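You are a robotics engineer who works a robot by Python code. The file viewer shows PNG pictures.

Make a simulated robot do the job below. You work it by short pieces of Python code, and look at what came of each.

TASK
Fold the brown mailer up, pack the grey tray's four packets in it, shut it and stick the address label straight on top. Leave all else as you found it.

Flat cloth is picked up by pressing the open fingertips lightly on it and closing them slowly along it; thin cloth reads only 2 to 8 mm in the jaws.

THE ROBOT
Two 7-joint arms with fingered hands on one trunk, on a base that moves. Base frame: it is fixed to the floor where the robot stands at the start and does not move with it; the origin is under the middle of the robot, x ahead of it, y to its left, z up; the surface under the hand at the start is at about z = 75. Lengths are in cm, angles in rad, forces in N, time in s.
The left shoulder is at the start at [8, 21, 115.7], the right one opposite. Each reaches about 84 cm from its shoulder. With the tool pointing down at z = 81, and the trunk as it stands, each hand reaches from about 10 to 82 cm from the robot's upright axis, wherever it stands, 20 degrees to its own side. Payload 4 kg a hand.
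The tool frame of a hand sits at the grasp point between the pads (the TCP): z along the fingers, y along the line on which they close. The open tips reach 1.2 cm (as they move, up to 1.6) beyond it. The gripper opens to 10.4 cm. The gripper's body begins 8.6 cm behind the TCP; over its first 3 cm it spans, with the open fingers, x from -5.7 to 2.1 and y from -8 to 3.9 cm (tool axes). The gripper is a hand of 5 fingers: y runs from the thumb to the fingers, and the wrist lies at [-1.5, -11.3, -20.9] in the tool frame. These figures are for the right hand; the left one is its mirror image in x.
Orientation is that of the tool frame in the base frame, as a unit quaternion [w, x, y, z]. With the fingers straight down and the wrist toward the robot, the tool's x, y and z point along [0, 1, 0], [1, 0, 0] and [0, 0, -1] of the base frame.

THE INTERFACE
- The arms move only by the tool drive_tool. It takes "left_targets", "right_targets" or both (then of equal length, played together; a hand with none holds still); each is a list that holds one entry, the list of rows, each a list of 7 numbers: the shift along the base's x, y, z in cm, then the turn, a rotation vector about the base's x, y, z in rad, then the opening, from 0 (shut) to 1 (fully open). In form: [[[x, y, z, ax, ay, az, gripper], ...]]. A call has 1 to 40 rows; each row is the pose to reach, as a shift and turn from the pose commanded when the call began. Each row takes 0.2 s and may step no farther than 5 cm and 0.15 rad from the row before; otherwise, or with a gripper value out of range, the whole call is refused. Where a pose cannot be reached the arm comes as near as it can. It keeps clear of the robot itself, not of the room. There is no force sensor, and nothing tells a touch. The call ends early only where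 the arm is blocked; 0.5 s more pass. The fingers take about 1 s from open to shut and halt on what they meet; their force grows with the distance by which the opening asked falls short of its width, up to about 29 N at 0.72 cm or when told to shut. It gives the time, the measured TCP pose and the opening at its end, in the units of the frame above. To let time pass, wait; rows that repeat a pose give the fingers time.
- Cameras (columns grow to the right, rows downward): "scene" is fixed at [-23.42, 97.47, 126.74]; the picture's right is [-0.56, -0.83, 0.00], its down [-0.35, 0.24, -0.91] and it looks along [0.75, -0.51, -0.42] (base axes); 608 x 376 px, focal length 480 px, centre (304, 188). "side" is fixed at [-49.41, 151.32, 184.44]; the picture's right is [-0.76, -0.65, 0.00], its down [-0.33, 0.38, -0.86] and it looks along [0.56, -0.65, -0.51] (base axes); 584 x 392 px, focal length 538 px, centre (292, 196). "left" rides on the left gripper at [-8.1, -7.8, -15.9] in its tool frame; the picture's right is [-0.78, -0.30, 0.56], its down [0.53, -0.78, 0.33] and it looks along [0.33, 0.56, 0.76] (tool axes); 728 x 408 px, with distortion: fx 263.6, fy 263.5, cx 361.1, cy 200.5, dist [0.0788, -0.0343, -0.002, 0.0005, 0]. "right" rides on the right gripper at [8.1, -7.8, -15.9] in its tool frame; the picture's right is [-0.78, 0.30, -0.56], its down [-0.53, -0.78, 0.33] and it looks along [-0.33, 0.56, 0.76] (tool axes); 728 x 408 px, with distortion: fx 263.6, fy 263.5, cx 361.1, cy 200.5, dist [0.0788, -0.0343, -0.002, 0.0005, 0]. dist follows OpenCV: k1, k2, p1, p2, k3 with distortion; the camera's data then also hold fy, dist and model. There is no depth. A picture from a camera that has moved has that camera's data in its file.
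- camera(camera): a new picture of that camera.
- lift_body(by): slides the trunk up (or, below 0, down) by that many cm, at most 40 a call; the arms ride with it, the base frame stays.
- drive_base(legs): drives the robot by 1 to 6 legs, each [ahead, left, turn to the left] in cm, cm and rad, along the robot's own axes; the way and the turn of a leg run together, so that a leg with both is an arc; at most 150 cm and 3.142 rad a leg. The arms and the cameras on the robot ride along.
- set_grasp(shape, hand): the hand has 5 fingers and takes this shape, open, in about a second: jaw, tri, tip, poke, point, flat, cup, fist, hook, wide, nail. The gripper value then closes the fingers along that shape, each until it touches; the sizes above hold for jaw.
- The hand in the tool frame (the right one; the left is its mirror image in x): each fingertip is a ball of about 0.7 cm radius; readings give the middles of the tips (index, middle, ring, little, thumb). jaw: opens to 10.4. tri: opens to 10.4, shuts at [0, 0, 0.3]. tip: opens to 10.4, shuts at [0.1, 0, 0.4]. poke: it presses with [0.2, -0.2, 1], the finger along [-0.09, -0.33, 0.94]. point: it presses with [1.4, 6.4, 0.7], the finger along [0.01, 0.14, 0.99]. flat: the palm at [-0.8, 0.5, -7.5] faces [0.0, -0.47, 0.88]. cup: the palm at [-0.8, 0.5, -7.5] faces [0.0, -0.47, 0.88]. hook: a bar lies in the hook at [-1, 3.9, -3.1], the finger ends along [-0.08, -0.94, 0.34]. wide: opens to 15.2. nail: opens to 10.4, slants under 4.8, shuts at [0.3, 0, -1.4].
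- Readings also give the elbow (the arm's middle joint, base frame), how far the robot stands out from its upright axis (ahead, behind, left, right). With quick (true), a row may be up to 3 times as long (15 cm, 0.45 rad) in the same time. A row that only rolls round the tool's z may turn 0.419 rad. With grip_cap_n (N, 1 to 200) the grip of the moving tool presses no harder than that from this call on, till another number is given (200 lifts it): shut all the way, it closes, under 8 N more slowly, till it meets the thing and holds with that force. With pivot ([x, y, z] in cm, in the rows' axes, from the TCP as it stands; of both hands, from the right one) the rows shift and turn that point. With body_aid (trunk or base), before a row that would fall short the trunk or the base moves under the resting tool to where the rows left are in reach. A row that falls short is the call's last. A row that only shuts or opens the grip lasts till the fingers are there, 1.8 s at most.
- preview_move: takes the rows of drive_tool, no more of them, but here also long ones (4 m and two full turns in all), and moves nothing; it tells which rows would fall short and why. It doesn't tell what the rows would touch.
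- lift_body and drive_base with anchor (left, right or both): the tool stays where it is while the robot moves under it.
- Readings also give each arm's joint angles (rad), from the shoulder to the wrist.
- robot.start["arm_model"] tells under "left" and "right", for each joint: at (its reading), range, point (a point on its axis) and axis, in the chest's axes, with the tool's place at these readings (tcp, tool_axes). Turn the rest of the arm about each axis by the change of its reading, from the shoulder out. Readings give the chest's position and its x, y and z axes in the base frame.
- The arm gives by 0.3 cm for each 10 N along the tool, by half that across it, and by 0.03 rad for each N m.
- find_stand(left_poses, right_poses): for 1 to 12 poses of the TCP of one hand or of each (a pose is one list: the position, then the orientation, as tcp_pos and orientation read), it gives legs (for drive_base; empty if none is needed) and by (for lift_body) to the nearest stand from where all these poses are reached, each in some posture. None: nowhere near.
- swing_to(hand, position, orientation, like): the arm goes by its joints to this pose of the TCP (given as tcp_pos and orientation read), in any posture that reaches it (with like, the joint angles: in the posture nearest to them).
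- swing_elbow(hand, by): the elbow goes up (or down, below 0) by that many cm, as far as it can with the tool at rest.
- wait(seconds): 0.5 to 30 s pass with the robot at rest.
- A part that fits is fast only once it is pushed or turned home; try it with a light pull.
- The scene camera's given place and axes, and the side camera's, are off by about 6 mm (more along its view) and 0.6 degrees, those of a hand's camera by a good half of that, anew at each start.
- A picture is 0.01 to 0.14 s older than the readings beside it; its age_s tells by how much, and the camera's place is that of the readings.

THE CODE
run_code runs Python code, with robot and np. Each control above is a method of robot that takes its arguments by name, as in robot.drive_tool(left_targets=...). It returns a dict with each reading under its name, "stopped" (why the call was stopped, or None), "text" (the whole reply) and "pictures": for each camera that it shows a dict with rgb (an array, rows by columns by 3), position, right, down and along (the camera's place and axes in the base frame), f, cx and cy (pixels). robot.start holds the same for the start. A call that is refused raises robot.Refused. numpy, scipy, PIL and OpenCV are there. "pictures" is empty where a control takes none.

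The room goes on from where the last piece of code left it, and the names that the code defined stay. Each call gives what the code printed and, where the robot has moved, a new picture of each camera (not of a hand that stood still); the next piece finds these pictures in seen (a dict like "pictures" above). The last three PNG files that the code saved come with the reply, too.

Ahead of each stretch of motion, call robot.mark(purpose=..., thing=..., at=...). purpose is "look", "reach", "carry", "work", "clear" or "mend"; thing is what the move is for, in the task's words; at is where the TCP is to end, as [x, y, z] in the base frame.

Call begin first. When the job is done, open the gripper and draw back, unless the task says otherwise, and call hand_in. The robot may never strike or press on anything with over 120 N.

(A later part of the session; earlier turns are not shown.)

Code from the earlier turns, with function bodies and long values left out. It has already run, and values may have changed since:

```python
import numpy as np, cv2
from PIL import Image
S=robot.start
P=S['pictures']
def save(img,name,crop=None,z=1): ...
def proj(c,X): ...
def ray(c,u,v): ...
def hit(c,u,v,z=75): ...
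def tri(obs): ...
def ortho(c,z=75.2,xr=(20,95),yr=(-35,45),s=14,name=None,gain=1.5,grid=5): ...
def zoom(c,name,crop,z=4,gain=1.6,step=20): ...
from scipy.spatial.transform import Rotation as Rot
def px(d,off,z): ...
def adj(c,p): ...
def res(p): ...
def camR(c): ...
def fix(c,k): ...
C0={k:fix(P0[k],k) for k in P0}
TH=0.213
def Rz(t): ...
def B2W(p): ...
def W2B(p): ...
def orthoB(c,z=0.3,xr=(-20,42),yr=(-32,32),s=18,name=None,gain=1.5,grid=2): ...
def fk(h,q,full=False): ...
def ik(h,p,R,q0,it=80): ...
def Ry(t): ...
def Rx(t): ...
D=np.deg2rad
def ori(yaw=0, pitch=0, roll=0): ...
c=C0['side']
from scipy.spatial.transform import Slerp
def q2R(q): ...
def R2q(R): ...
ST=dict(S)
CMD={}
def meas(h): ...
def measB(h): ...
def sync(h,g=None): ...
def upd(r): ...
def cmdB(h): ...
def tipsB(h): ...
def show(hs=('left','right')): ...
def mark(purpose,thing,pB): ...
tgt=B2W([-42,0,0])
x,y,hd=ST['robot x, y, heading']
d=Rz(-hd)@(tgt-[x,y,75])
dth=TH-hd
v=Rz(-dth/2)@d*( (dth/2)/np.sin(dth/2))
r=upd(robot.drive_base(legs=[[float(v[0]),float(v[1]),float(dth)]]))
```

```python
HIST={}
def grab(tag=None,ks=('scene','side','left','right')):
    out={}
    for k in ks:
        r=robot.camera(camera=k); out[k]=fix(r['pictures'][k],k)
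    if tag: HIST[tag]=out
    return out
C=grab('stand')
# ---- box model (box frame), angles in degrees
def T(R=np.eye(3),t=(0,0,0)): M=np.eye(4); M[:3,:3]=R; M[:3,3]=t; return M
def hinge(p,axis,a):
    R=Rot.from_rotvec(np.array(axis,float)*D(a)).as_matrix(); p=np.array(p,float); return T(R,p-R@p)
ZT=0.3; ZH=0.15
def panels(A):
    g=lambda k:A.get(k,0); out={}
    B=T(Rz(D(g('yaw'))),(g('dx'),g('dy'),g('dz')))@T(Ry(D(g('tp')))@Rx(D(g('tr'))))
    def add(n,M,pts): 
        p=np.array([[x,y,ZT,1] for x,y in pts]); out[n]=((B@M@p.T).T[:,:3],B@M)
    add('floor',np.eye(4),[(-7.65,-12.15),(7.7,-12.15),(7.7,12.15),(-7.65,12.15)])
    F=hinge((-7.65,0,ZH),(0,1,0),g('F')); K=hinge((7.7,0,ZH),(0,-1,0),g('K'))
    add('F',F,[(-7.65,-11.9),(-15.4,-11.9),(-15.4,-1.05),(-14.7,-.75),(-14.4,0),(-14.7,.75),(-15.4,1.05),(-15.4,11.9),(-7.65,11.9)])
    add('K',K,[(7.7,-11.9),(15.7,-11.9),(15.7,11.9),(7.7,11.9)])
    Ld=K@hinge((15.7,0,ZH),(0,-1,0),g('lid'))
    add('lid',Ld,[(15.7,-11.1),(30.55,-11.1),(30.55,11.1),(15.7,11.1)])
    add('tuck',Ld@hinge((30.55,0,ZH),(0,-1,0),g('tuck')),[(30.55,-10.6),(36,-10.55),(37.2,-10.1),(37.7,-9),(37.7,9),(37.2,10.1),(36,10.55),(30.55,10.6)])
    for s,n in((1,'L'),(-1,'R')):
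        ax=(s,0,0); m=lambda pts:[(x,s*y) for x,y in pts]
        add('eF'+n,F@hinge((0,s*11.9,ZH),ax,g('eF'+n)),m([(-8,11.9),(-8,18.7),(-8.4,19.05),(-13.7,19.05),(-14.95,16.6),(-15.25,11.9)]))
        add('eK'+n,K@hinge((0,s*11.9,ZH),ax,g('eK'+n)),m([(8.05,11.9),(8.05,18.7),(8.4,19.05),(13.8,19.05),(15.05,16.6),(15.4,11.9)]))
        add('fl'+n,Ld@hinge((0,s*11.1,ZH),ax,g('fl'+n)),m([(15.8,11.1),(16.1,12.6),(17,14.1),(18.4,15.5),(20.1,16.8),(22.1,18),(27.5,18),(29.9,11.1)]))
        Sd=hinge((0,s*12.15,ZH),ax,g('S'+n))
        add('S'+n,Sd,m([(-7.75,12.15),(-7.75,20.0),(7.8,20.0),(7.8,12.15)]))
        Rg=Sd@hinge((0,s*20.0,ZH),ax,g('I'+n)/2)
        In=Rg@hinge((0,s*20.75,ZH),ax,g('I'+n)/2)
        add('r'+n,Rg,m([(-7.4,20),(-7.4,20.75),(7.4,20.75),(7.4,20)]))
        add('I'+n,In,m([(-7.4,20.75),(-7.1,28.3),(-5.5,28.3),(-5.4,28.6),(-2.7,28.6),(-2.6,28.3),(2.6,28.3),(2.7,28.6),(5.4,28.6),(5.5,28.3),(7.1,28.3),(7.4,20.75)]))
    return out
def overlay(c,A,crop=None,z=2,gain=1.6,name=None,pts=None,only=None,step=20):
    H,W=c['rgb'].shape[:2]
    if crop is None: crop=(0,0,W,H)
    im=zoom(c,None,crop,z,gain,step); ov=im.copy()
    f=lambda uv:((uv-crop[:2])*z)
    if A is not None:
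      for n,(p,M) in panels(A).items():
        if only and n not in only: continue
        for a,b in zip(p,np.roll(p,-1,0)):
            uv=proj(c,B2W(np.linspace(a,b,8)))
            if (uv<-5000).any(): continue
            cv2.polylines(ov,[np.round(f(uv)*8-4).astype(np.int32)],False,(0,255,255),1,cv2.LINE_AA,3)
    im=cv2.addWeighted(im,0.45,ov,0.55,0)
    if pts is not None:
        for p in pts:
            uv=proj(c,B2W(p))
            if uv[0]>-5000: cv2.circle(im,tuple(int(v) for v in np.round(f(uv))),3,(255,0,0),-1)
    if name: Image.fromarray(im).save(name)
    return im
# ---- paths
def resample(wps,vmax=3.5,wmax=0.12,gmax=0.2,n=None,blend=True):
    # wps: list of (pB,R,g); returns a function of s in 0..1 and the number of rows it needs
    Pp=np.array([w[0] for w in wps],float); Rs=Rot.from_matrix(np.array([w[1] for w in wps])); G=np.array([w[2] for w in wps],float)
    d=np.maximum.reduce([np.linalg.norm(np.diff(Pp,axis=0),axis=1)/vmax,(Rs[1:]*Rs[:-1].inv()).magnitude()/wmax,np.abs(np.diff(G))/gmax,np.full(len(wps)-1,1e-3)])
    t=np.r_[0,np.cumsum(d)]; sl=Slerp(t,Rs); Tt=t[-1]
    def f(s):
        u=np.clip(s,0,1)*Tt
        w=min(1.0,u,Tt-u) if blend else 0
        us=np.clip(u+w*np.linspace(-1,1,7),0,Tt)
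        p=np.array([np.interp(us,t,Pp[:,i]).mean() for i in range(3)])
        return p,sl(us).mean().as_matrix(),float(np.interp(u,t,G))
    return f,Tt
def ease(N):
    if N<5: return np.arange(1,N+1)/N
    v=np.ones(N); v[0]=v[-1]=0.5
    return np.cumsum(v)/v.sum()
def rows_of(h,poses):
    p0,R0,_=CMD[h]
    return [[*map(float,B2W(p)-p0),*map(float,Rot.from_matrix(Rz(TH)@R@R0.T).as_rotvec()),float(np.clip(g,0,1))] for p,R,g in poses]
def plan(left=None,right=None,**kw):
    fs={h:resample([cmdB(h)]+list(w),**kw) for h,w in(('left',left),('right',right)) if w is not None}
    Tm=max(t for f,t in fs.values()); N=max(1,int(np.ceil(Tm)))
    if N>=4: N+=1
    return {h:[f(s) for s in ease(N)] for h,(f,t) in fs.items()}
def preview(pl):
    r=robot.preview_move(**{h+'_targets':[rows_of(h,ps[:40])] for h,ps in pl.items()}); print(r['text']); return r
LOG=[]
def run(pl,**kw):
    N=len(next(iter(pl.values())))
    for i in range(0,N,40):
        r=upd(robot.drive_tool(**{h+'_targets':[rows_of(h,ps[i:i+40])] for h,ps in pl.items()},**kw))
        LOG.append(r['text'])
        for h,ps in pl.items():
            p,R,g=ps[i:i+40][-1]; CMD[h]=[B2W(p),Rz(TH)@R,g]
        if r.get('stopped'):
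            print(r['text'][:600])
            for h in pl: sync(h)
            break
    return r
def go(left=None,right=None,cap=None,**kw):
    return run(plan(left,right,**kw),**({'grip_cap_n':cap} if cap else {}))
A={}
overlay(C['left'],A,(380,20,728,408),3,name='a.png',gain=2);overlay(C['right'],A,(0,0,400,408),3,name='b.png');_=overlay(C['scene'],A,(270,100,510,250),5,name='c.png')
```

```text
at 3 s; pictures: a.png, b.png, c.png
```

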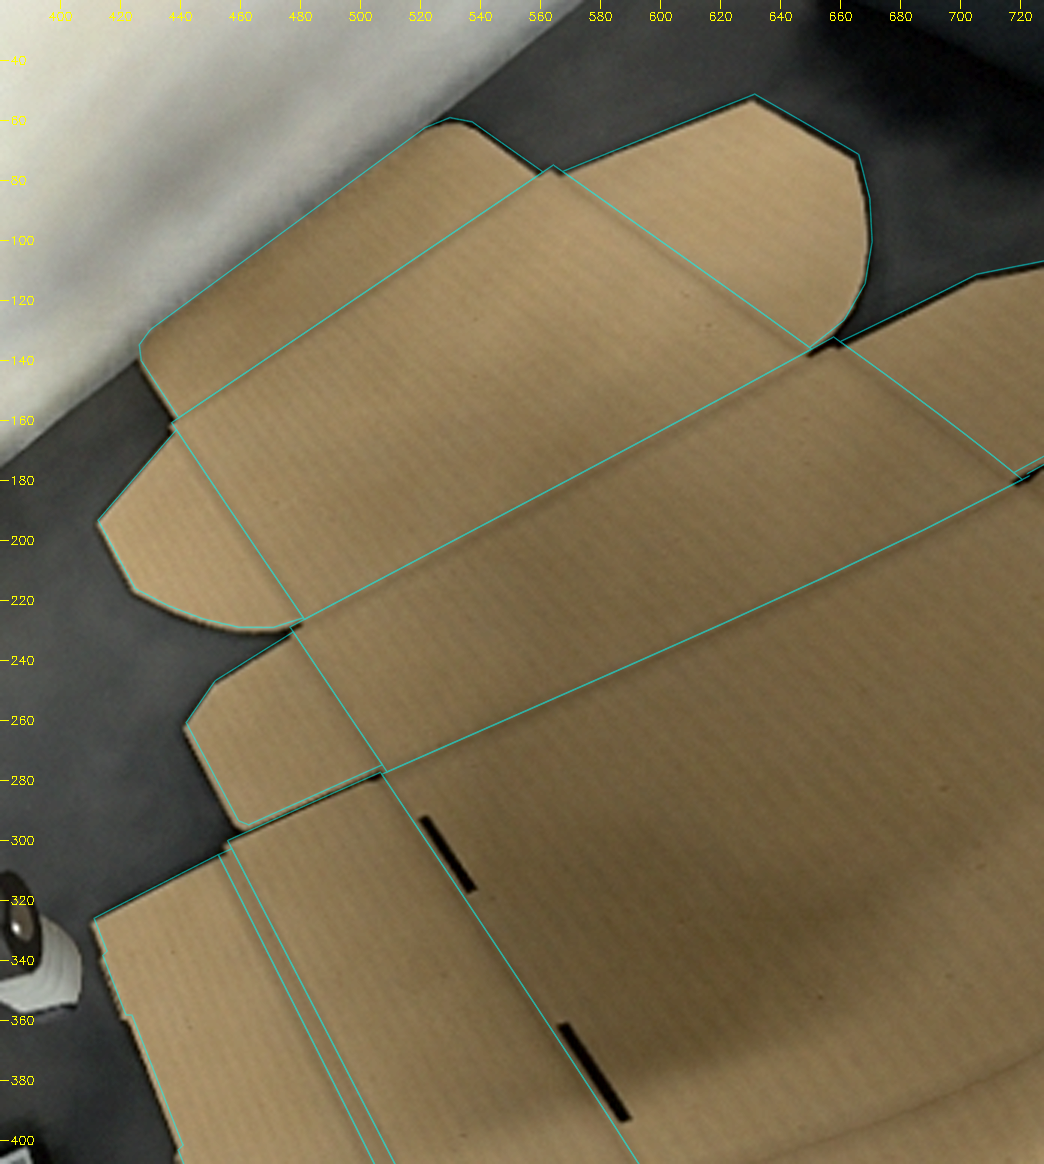

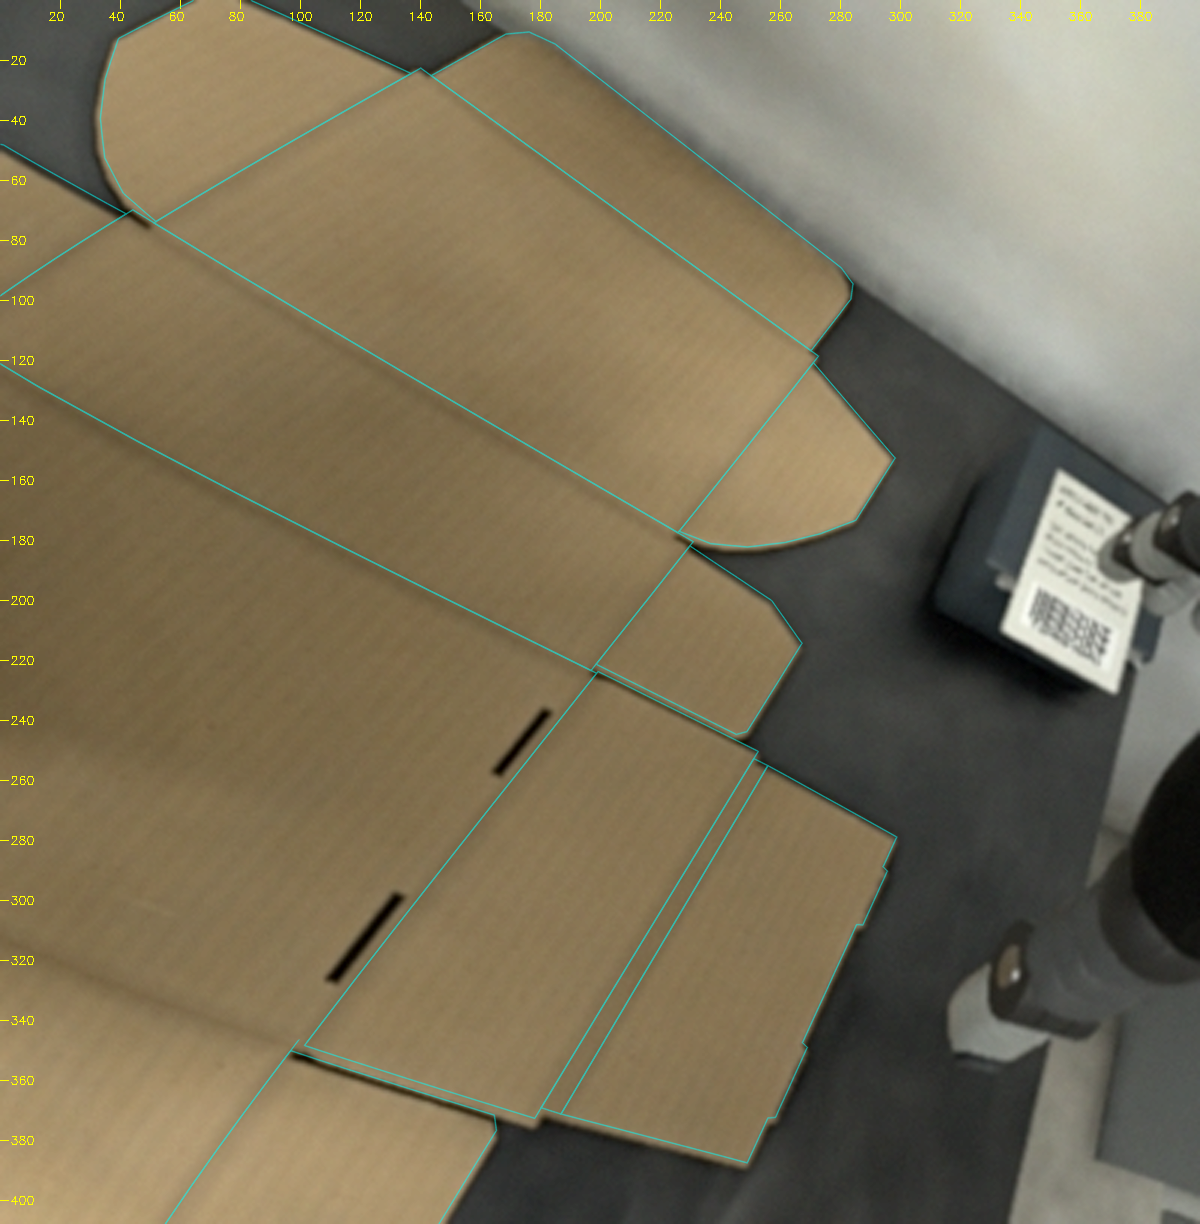

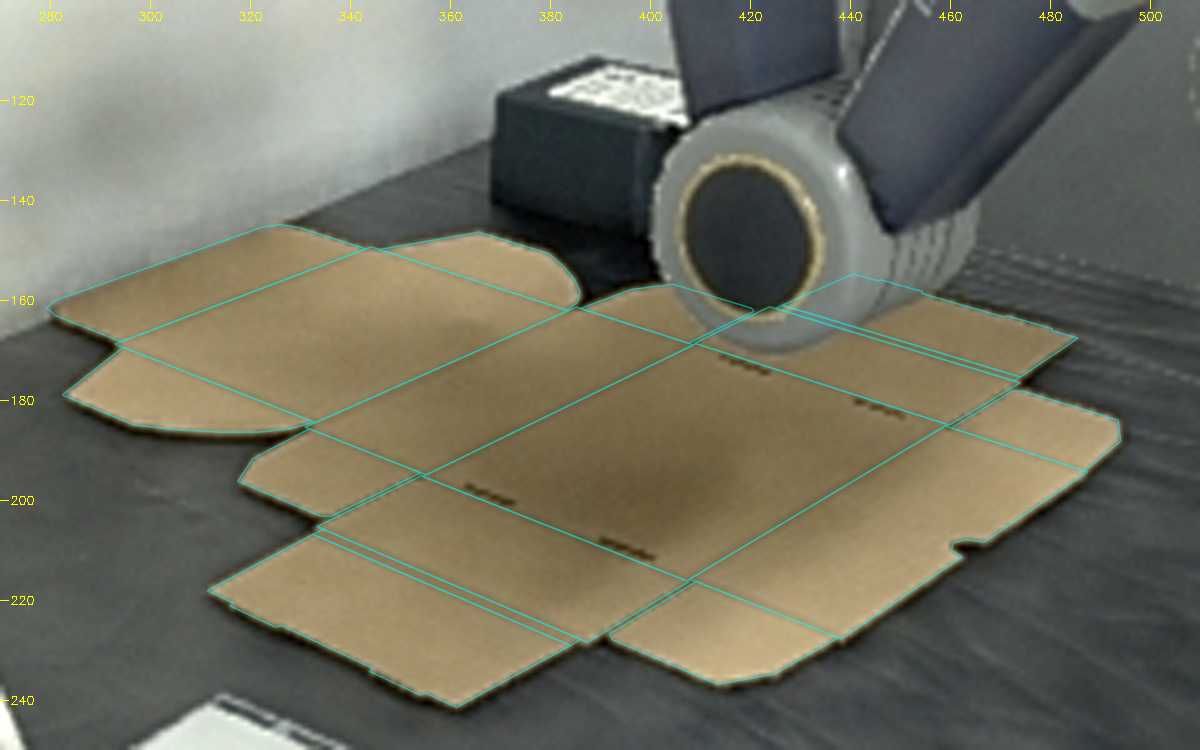

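```python
mark('reach','front wall of the brown mailer',(-15.5,6,4))
upd(robot.set_grasp(shape='nail',hand='left')); print(ST['left_fingertips'],ST['left_gripper_width'])
pl=plan(left=[((-15.5,6,4),ori(-30,20),0.42)],right=[((1.5,-6.5,3.0),ori(60,0),0.0)])
print(len(pl['left'])); r=preview(pl)
```

```text
[[-0.05, 5.74, 0.14], [0.94, -0.36, -4.62], [2.54, -0.72, -5.34], [3.63, -0.94, -5.68], [-0.01, -5.9, 0.17]] 9.77
12
every row is in reach
left fingertips at the last pose, as now bent (base frame): [[42.6, 14.8, 80.8], [35.8, 17.9, 83.2], [35.7, 19.6, 83.8], [35.7, 20.8, 84.2], [32.0, 18.2, 76.7]]
right fingertips at the last pose, as now bent (base frame): [[57.8, 13.5, 77.8], [59.5, 13.1, 77.7], [61.1, 12.6, 78.1], [62.5, 12.0, 80.0], [54.8, 2.2, 77.9]]
at 4 s; pictures: scene, left, side
```

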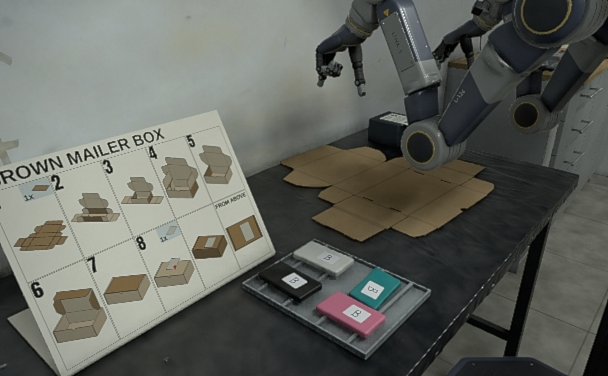

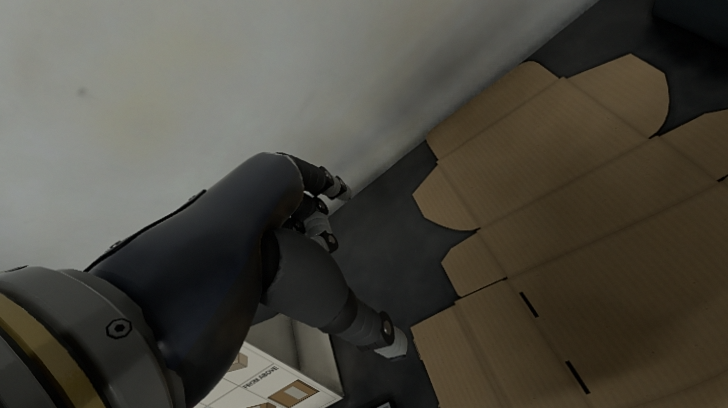

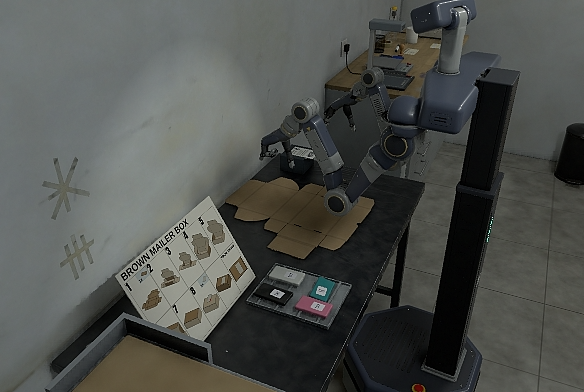

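```python
r=run(pl); show()
C=grab('hover1')
zoom(C['left'],'a.png',(260,130,480,380),5,gain=2.2)
_=zoom(C['scene'],'b.png',(380,100,560,260),7,gain=2)
```

```text
left nail tcpB [-15.5    6.12   3.94] err [ 0.    0.12 -0.06] rot err [-0.001  0.003  0.002] w 4.35
   tips tool [[-0.12, 2.89, -1.35], [0.88, -0.45, -4.65], [2.48, -0.65, -5.49], [3.72, -0.81, -6.25], [-0.13, -2.93, -1.48]]
   tips B [[-13.6, 4.9, 6.19], [-16.79, 7.89, 8.16], [-16.4, 9.52, 8.88], [-16.14, 10.8, 9.53], [-18.38, 7.64, 4.34]]
   q [-0.332, -0.848, -0.127, 2.054, 0.155, -0.23, -0.288] elbowB [-56.1  28.6  28.3]
right jaw tcpB [ 1.45 -6.49  3.02] err [-0.05  0.01  0.02] rot err [ 0.    -0.004 -0.001] w 0.01
   tips tool [[0.69, 0.39, 0.38], [-0.95, 0.36, 0.27], [-2.7, 0.4, 0.06], [-4.27, 0.47, -1.11], [-0.11, 0.12, 0.03]]
   tips B [[1.05, -5.81, 2.64], [2.45, -6.66, 2.75], [3.99, -7.5, 2.97], [5.38, -8.22, 4.15], [1.61, -6.44, 2.99]]
   q [-0.199, 0.129, 0.063, 1.618, 0.503, -1.344, -0.93] elbowB [-32.2 -21.   16.7]
base [-42.2  -0.1] -0.004 chest z 121.75 t 9.9
at 10 s; pictures: scene, right, left, side, a.png, b.png
```

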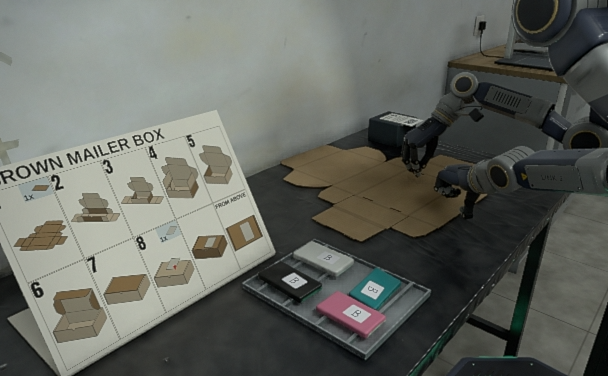

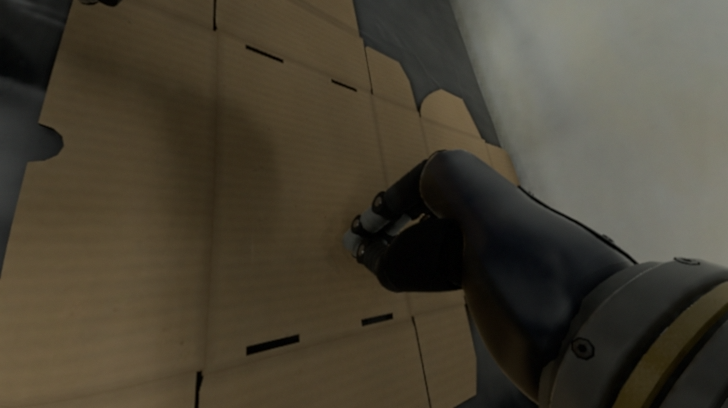

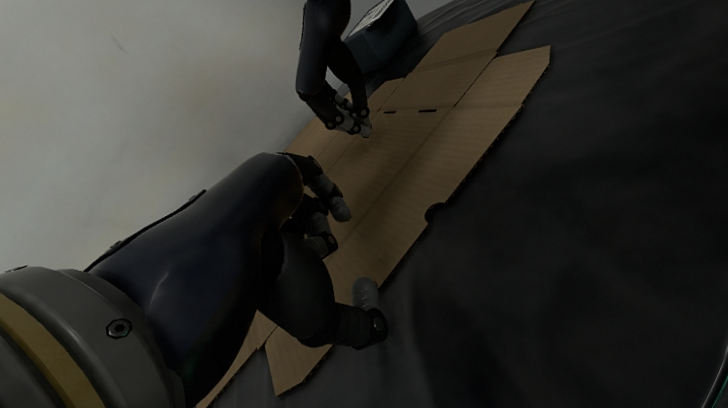

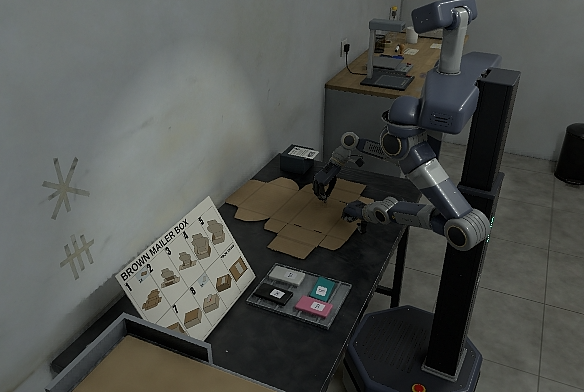

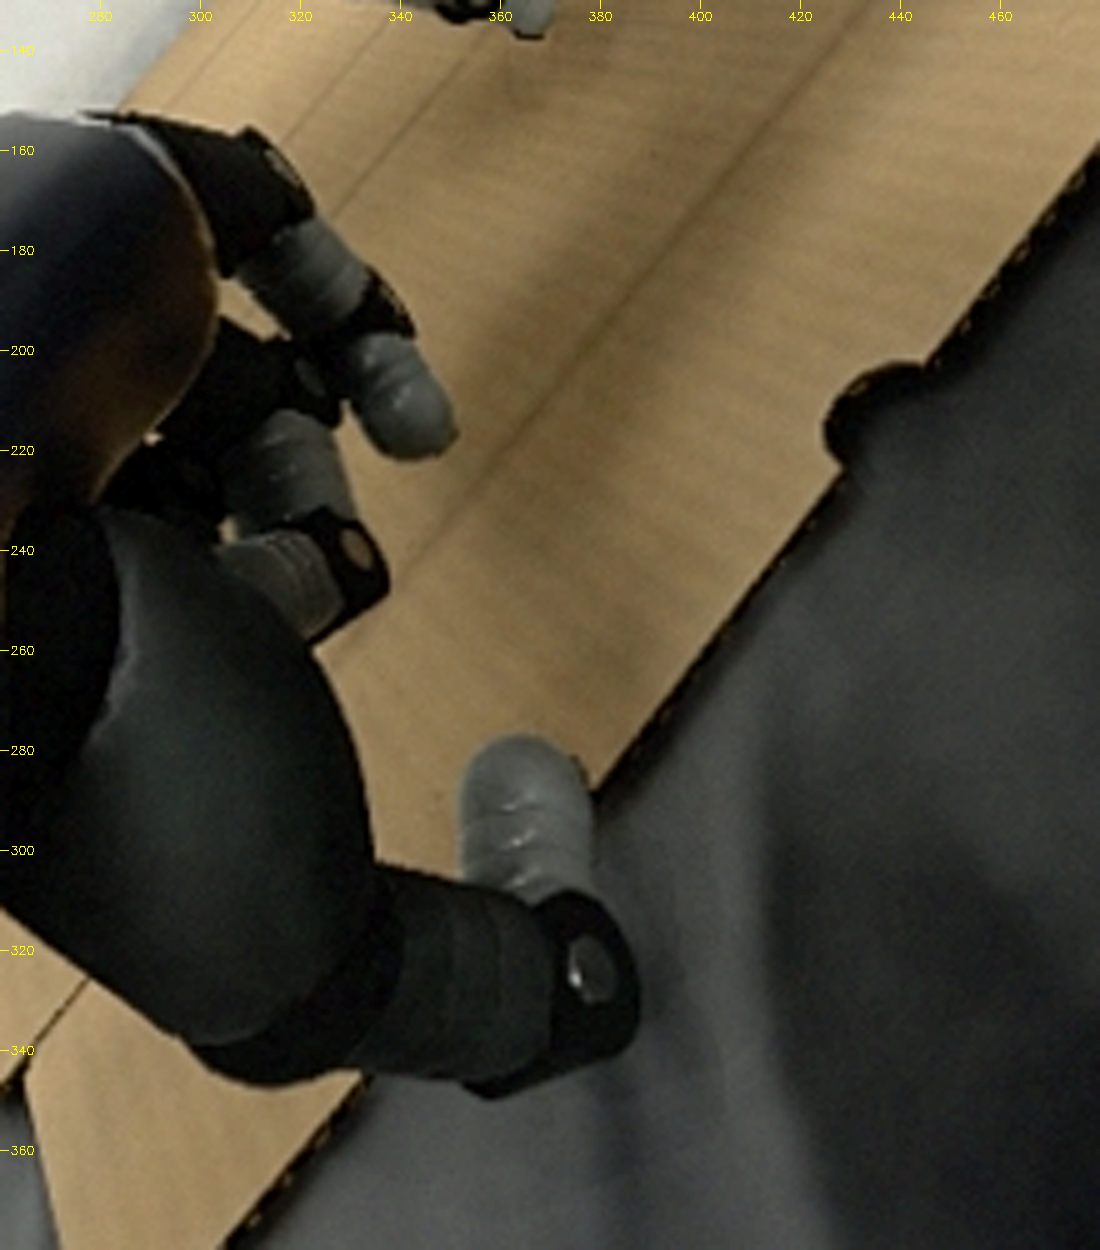

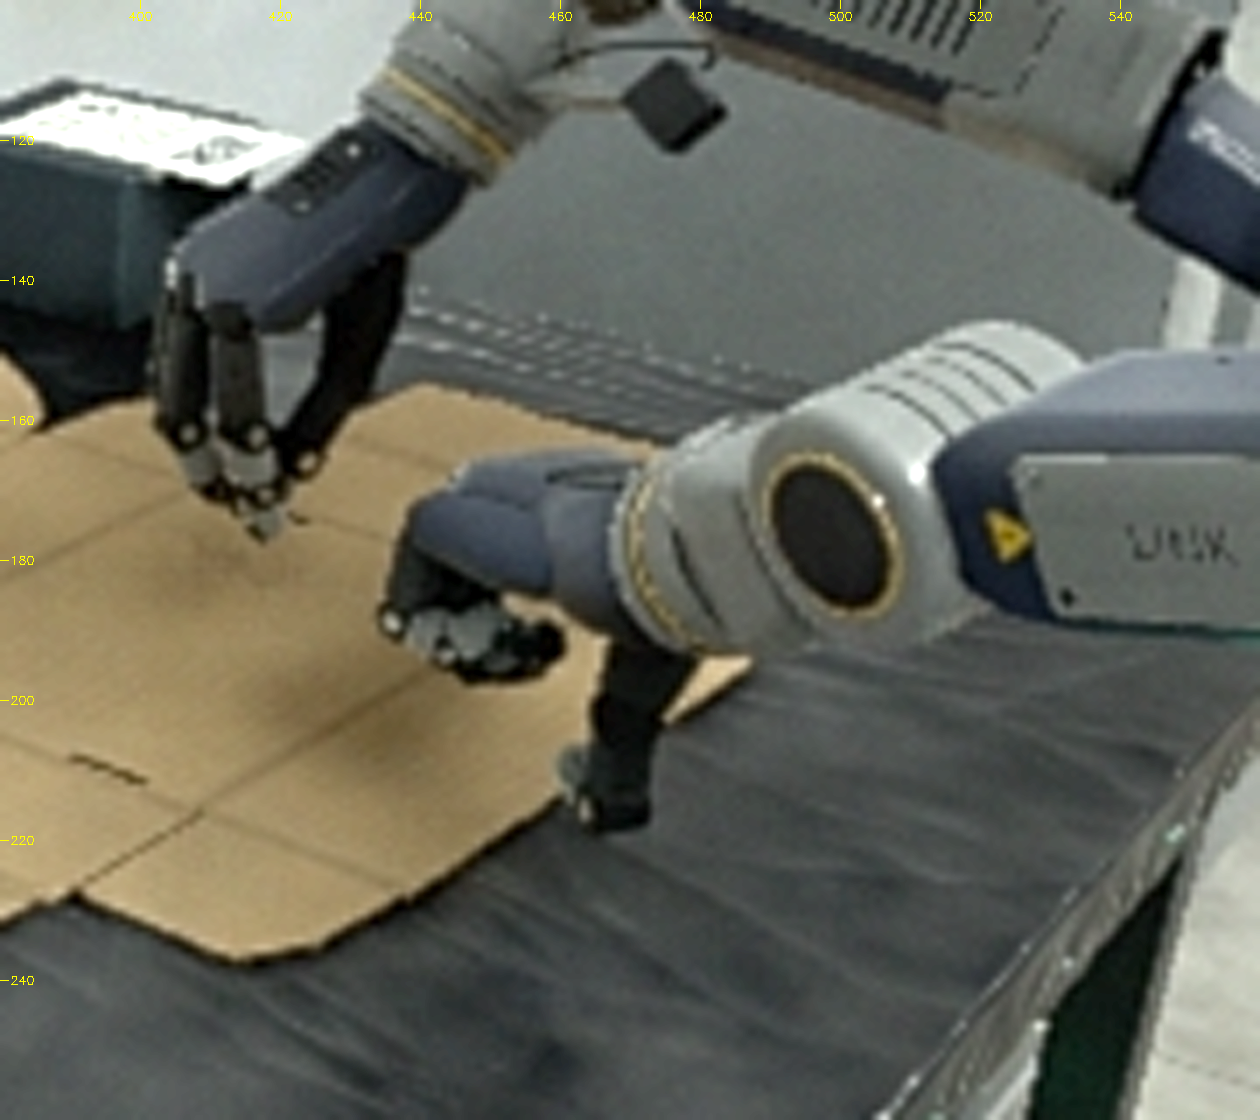

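```python
def toolcam(h,c=None):
    c=dict(C[h] if c is None else c); p,R=meas(h)
    c['position']=R.T@(c['position']-p)
    for k in('right','down','along'): c[k]=R.T@c[k]
    return c
tc=toolcam('left'); print(tc['position'])
print('tips px',np.round(proj(tc,np.array(ST['left_fingertips'])),1))
def onx(tc,u,v,x): d=ray(tc,u,v); return np.round(tc['position']+d*(x-tc['position'][0])/d[0],2)
for nm,uv in dict(thIPpin=(378.5,324),thtip=(365,289),thtop=(364,277),nailc=(377,286),ixDIP=(337,192),ixPIP=(317,165),ixtip=(341,212),midDIP=(331,241),midPIP=(322,205)).items():
    print(nm,[onx(tc,*uv,x) for x in(-1,-0.5,-0.13)])
print('open thumb: pin',[onx(tc,387,325,x) for x in(-1,-0.5)],'tip px',proj(tc,[-0.01,-5.9,0.17]),'nail',onx(tc,390,358.5,-0.),onx(tc,405,356,0.))
zoom(C['left'],'a.png',(330,260,410,360),12,gain=3,step=10)
zoom(C['side'],'b.png',(300,150,400,240),12,gain=2.5,step=10)
_=overlay(C['left'],A,(300,60,500,260),5,gain=2.5,name='c.png',pts=list(tipsB('right')))
```

```text
[ -8.18214001  -7.53635132 -15.90125688]
tips px [[343.8 215.5]
 [311.8 254. ]
 [282.2 267.9]
 [256.6 279. ]
 [367.7 291.6]]
thIPpin [array([-1.  , -5.1 , -3.01]), array([-0.5 , -4.93, -2.11]), array([-0.13, -4.81, -1.44])]
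thtip [array([-1.  , -3.3 , -3.24]), array([-0.5 , -3.01, -2.36]), array([-0.13, -2.79, -1.7 ])]
thtop [array([-1.  , -2.58, -2.93]), array([-0.5 , -2.23, -2.03]), array([-0.13, -1.97, -1.36])]
nailc [array([-1.  , -3.  , -1.77]), array([-0.5 , -2.68, -0.78]), array([-0.13, -2.45, -0.05])]
ixDIP [array([-1.  ,  3.86, -2.82]), array([-0.5 ,  4.65, -1.9 ]), array([-0.13,  5.24, -1.23])]
ixPIP [array([-1.  ,  5.64, -4.33]), array([-0.5 ,  6.56, -3.53]), array([-0.13,  7.24, -2.93])]
ixtip [array([-1.  ,  1.96, -3.15]), array([-0.5 ,  2.62, -2.27]), array([-0.13,  3.11, -1.61])]
midDIP [array([-1.  , -0.77, -5.18]), array([-0.5 , -0.3 , -4.43]), array([-0.13,  0.05, -3.88])]
midPIP [array([-1.  ,  1.76, -5.09]), array([-0.5 ,  2.41, -4.33]), array([-0.13,  2.89, -3.78])]
open thumb: pin [array([-1.  , -5.17, -2.16]), array([-0.5 , -5.  , -1.21])] tip px [397.07384454 343.90259917] nail [ 0.   -6.52 -1.17] [ 0.   -6.57  0.64]
at 10 s; pictures: a.png, b.png, c.png
```

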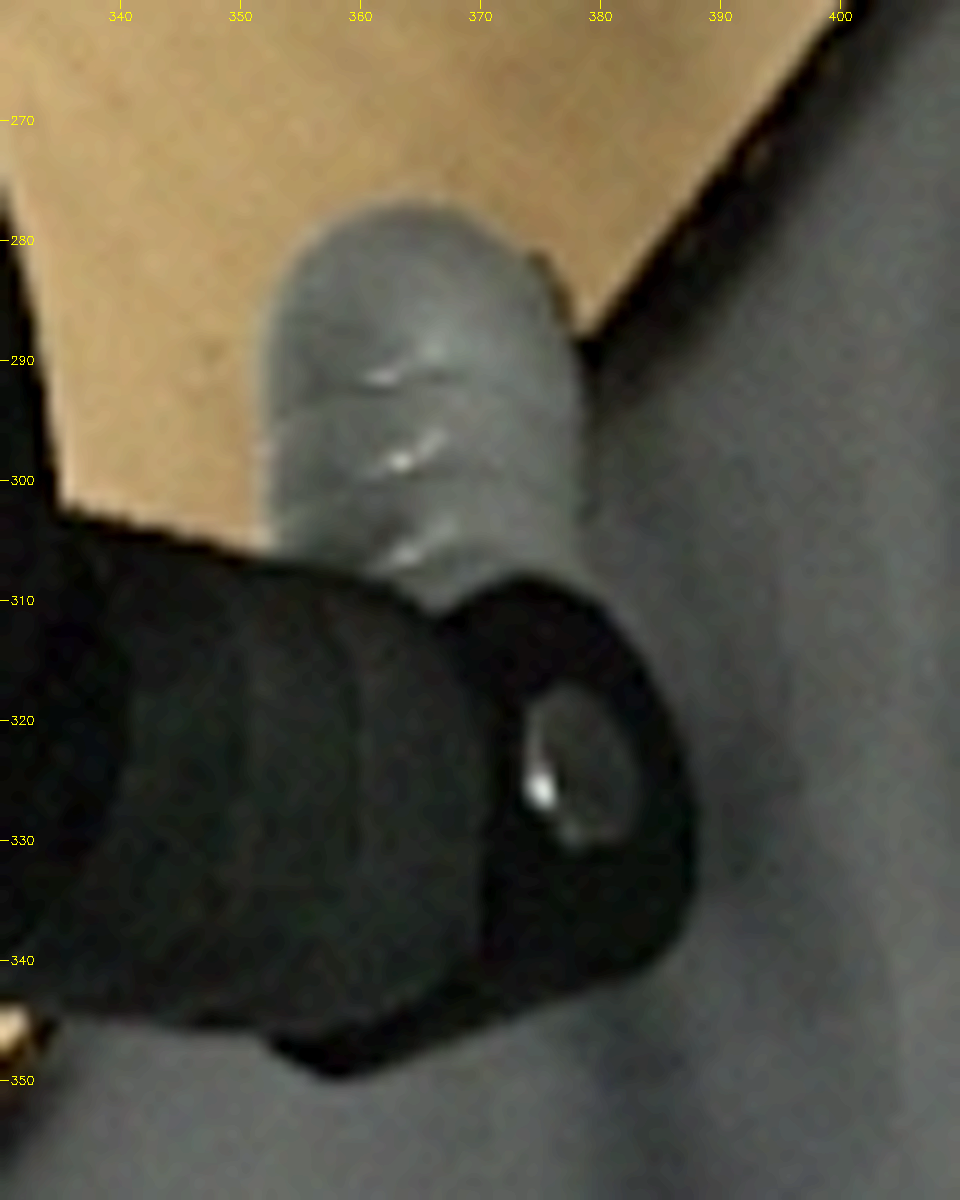

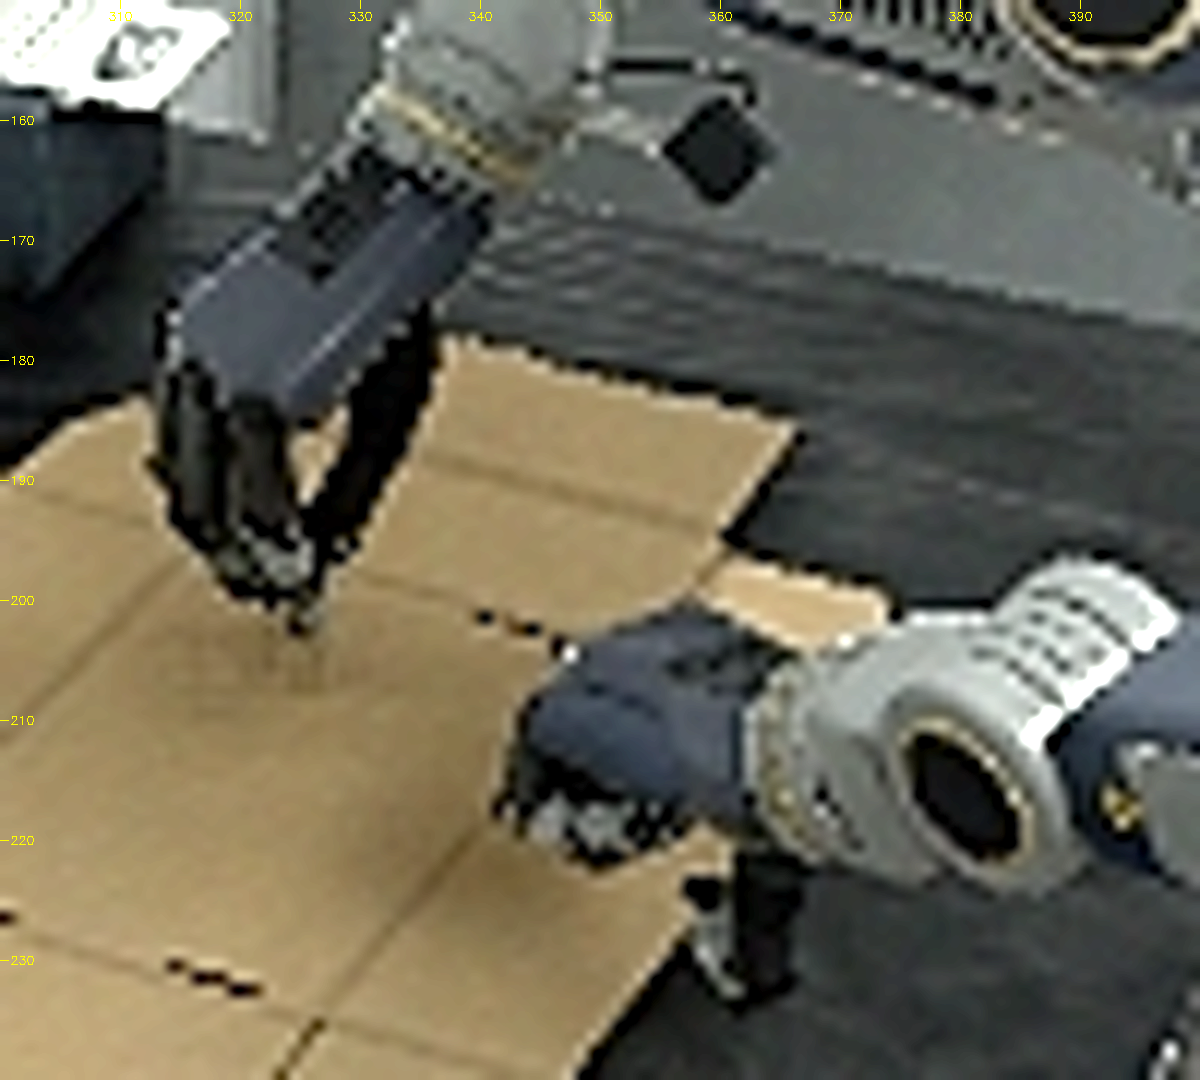

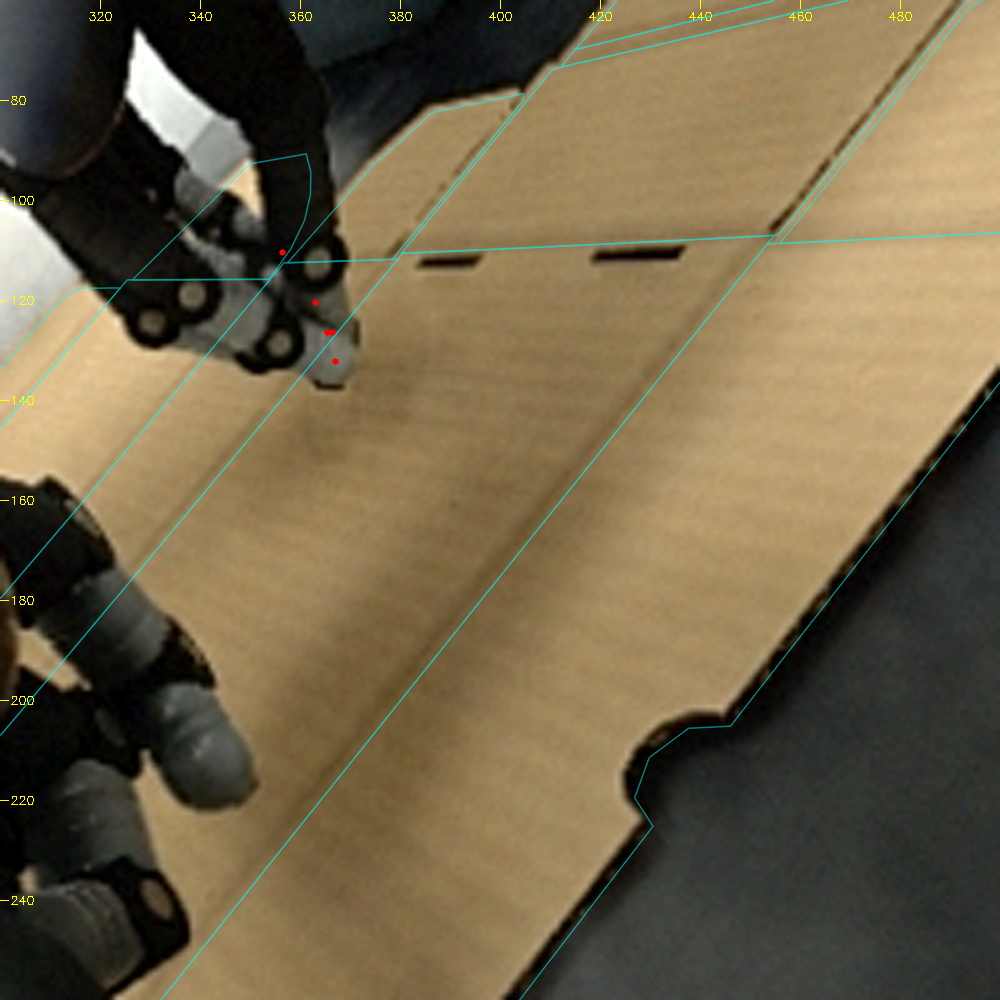

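```python
def at(pt,pB,R): return np.array(pB,float)-R@np.array(pt,float)
THB=np.array([-0.13,-2.93,-1.48])
R1=ori(-20,11)
mark('reach','front wall of the brown mailer',at(THB,(-17.0,7,0.72),R1))
r=go(left=[(at(THB,(-17.2,7,1.6),R1),R1,0.42),(at(THB,(-17.0,7,0.72),R1),R1,0.42)],right=[((1.5,-6.5,1.15),ori(60,0),0.0)],vmax=1.0)
show()
C=grab('touch1')
_=overlay(C['left'],A,(300,60,500,380),3,gain=2.5,name='a.png',pts=list(tipsB('right')))
```

```text
left nail tcpB [-14.07   6.07  -0.13] err [-0.09  0.03  0.04] rot err [ 0.001 -0.002 -0.   ] w 4.36
   tips tool [[-0.12, 2.89, -1.35], [0.88, -0.45, -4.65], [2.48, -0.65, -5.49], [3.72, -0.81, -6.25], [-0.12, -2.85, -1.51]]
   tips B [[-11.69, 5.07, 1.75], [-15.03, 7.35, 4.35], [-14.82, 8.97, 5.14], [-14.68, 10.24, 5.86], [-17.02, 7.01, 0.81]]
   q [0.093, -0.766, -0.344, 1.958, -0.056, -0.403, -0.25] elbowB [-56.1  19.3  26.5]
right jaw tcpB [ 1.48 -6.42  1.47] err [-0.02  0.08  0.32] rot err [ 0.002 -0.005  0.001] w 0.01
   tips tool [[0.7, 0.3, 0.38], [-0.95, 0.36, 0.27], [-2.7, 0.4, 0.06], [-4.27, 0.47, -1.11], [-0.11, 0.12, 0.03]]
   tips B [[1.02, -5.81, 1.09], [2.48, -6.58, 1.2], [4.02, -7.42, 1.42], [5.41, -8.14, 2.6], [1.63, -6.37, 1.44]]
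   q [-0.197, 0.119, 0.065, 1.573, 0.515, -1.295, -0.96] elbowB [-32.4 -20.9  16.6]
base [-42.2  -0.1] -0.004 chest z 121.69 t 11.6
at 12 s; pictures: scene, right, left, side, a.png
```

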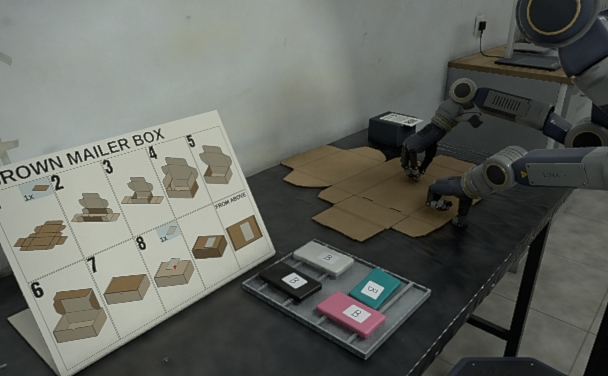

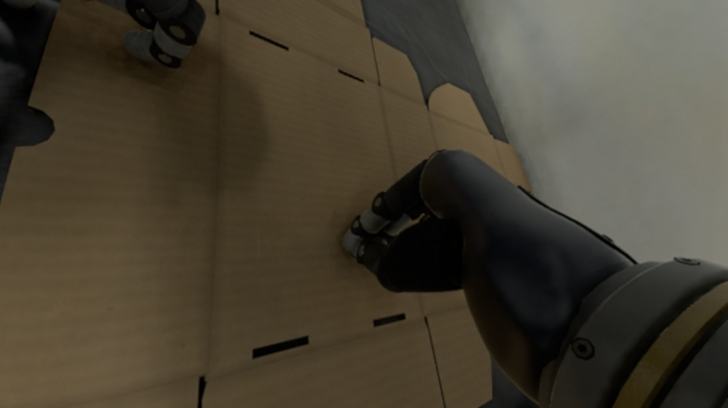

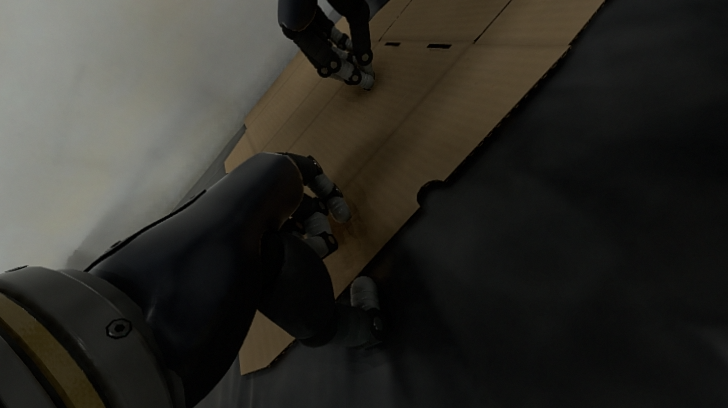

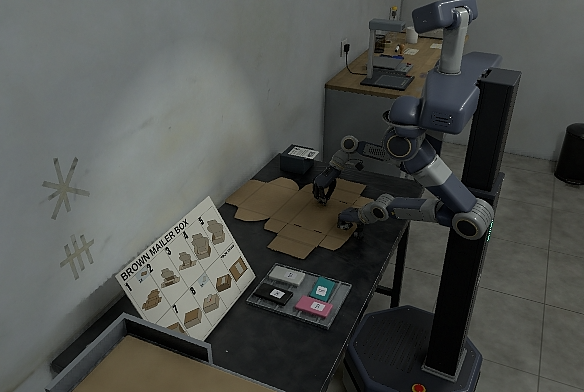

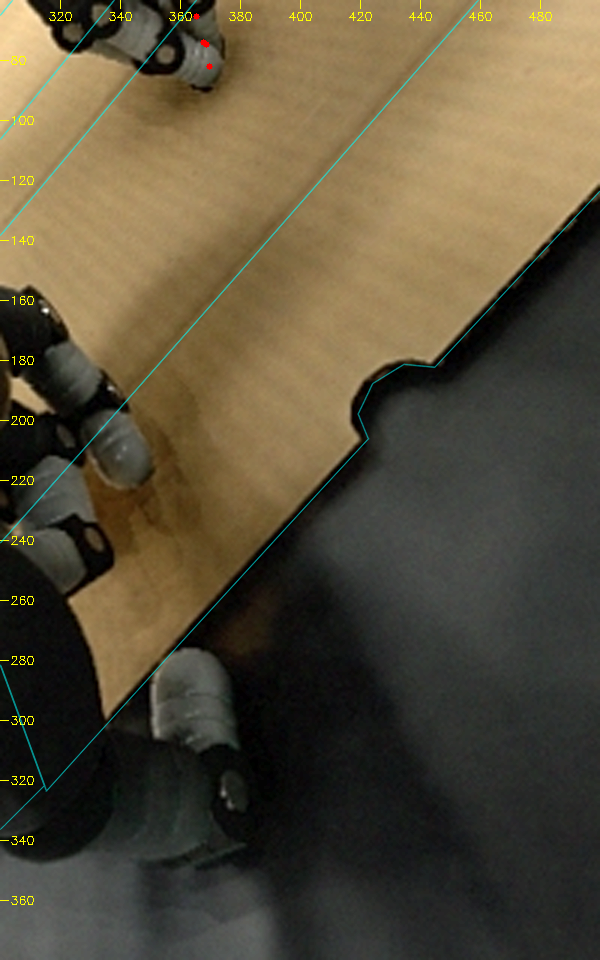

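```python
mark('work','front wall of the brown mailer',at(THB,(-15.5,6.7,1.8),R1))
pts=[(-16.5,6.9,0.66),(-16.05,6.8,0.66),(-15.7,6.7,0.68),(-15.6,6.7,1.1),(-15.45,6.7,1.7)]
r=run({'left':[(at(THB,p,R1),R1,0.42) for p in pts]})
show()
C=grab('lift1')
overlay(C['left'],A,(300,60,500,380),3,gain=2.5,name='a.png')
_=overlay(C['scene'],A,(380,140,520,250),7,gain=2,name='b.png')
```

```text
left nail tcpB [-12.45   5.86   0.77] err [-0.01  0.12 -0.04] rot err [ 0.002 -0.003 -0.   ] w 4.36
   tips tool [[-0.12, 2.89, -1.35], [0.88, -0.45, -4.65], [2.48, -0.65, -5.49], [3.72, -0.81, -6.25], [-0.06, -3.07, -1.47]]
   tips B [[-10.08, 4.87, 2.65], [-13.41, 7.14, 5.25], [-13.2, 8.76, 6.04], [-13.07, 10.03, 6.76], [-15.57, 6.93, 1.62]]
   q [0.12, -0.721, -0.374, 1.972, -0.068, -0.464, -0.241] elbowB [-54.7  18.6  25.4]
right jaw tcpB [ 1.6  -6.41  1.59] err [0.1  0.09 0.44] rot err [ 0.004 -0.006 -0.001] w 0.01
   tips tool [[0.7, 0.3, 0.38], [-0.95, 0.36, 0.27], [-2.7, 0.4, 0.06], [-4.27, 0.47, -1.11], [-0.11, 0.12, 0.03]]
   tips B [[1.15, -5.8, 1.21], [2.6, -6.58, 1.33], [4.14, -7.42, 1.54], [5.53, -8.15, 2.72], [1.76, -6.36, 1.56]]
   q [-0.197, 0.12, 0.065, 1.574, 0.515, -1.295, -0.96] elbowB [-32.4 -20.9  16.6]
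base [-42.2  -0.1] -0.004 chest z 121.76 t 13.2
at 13 s; pictures: scene, left, side, a.png, b.png
```

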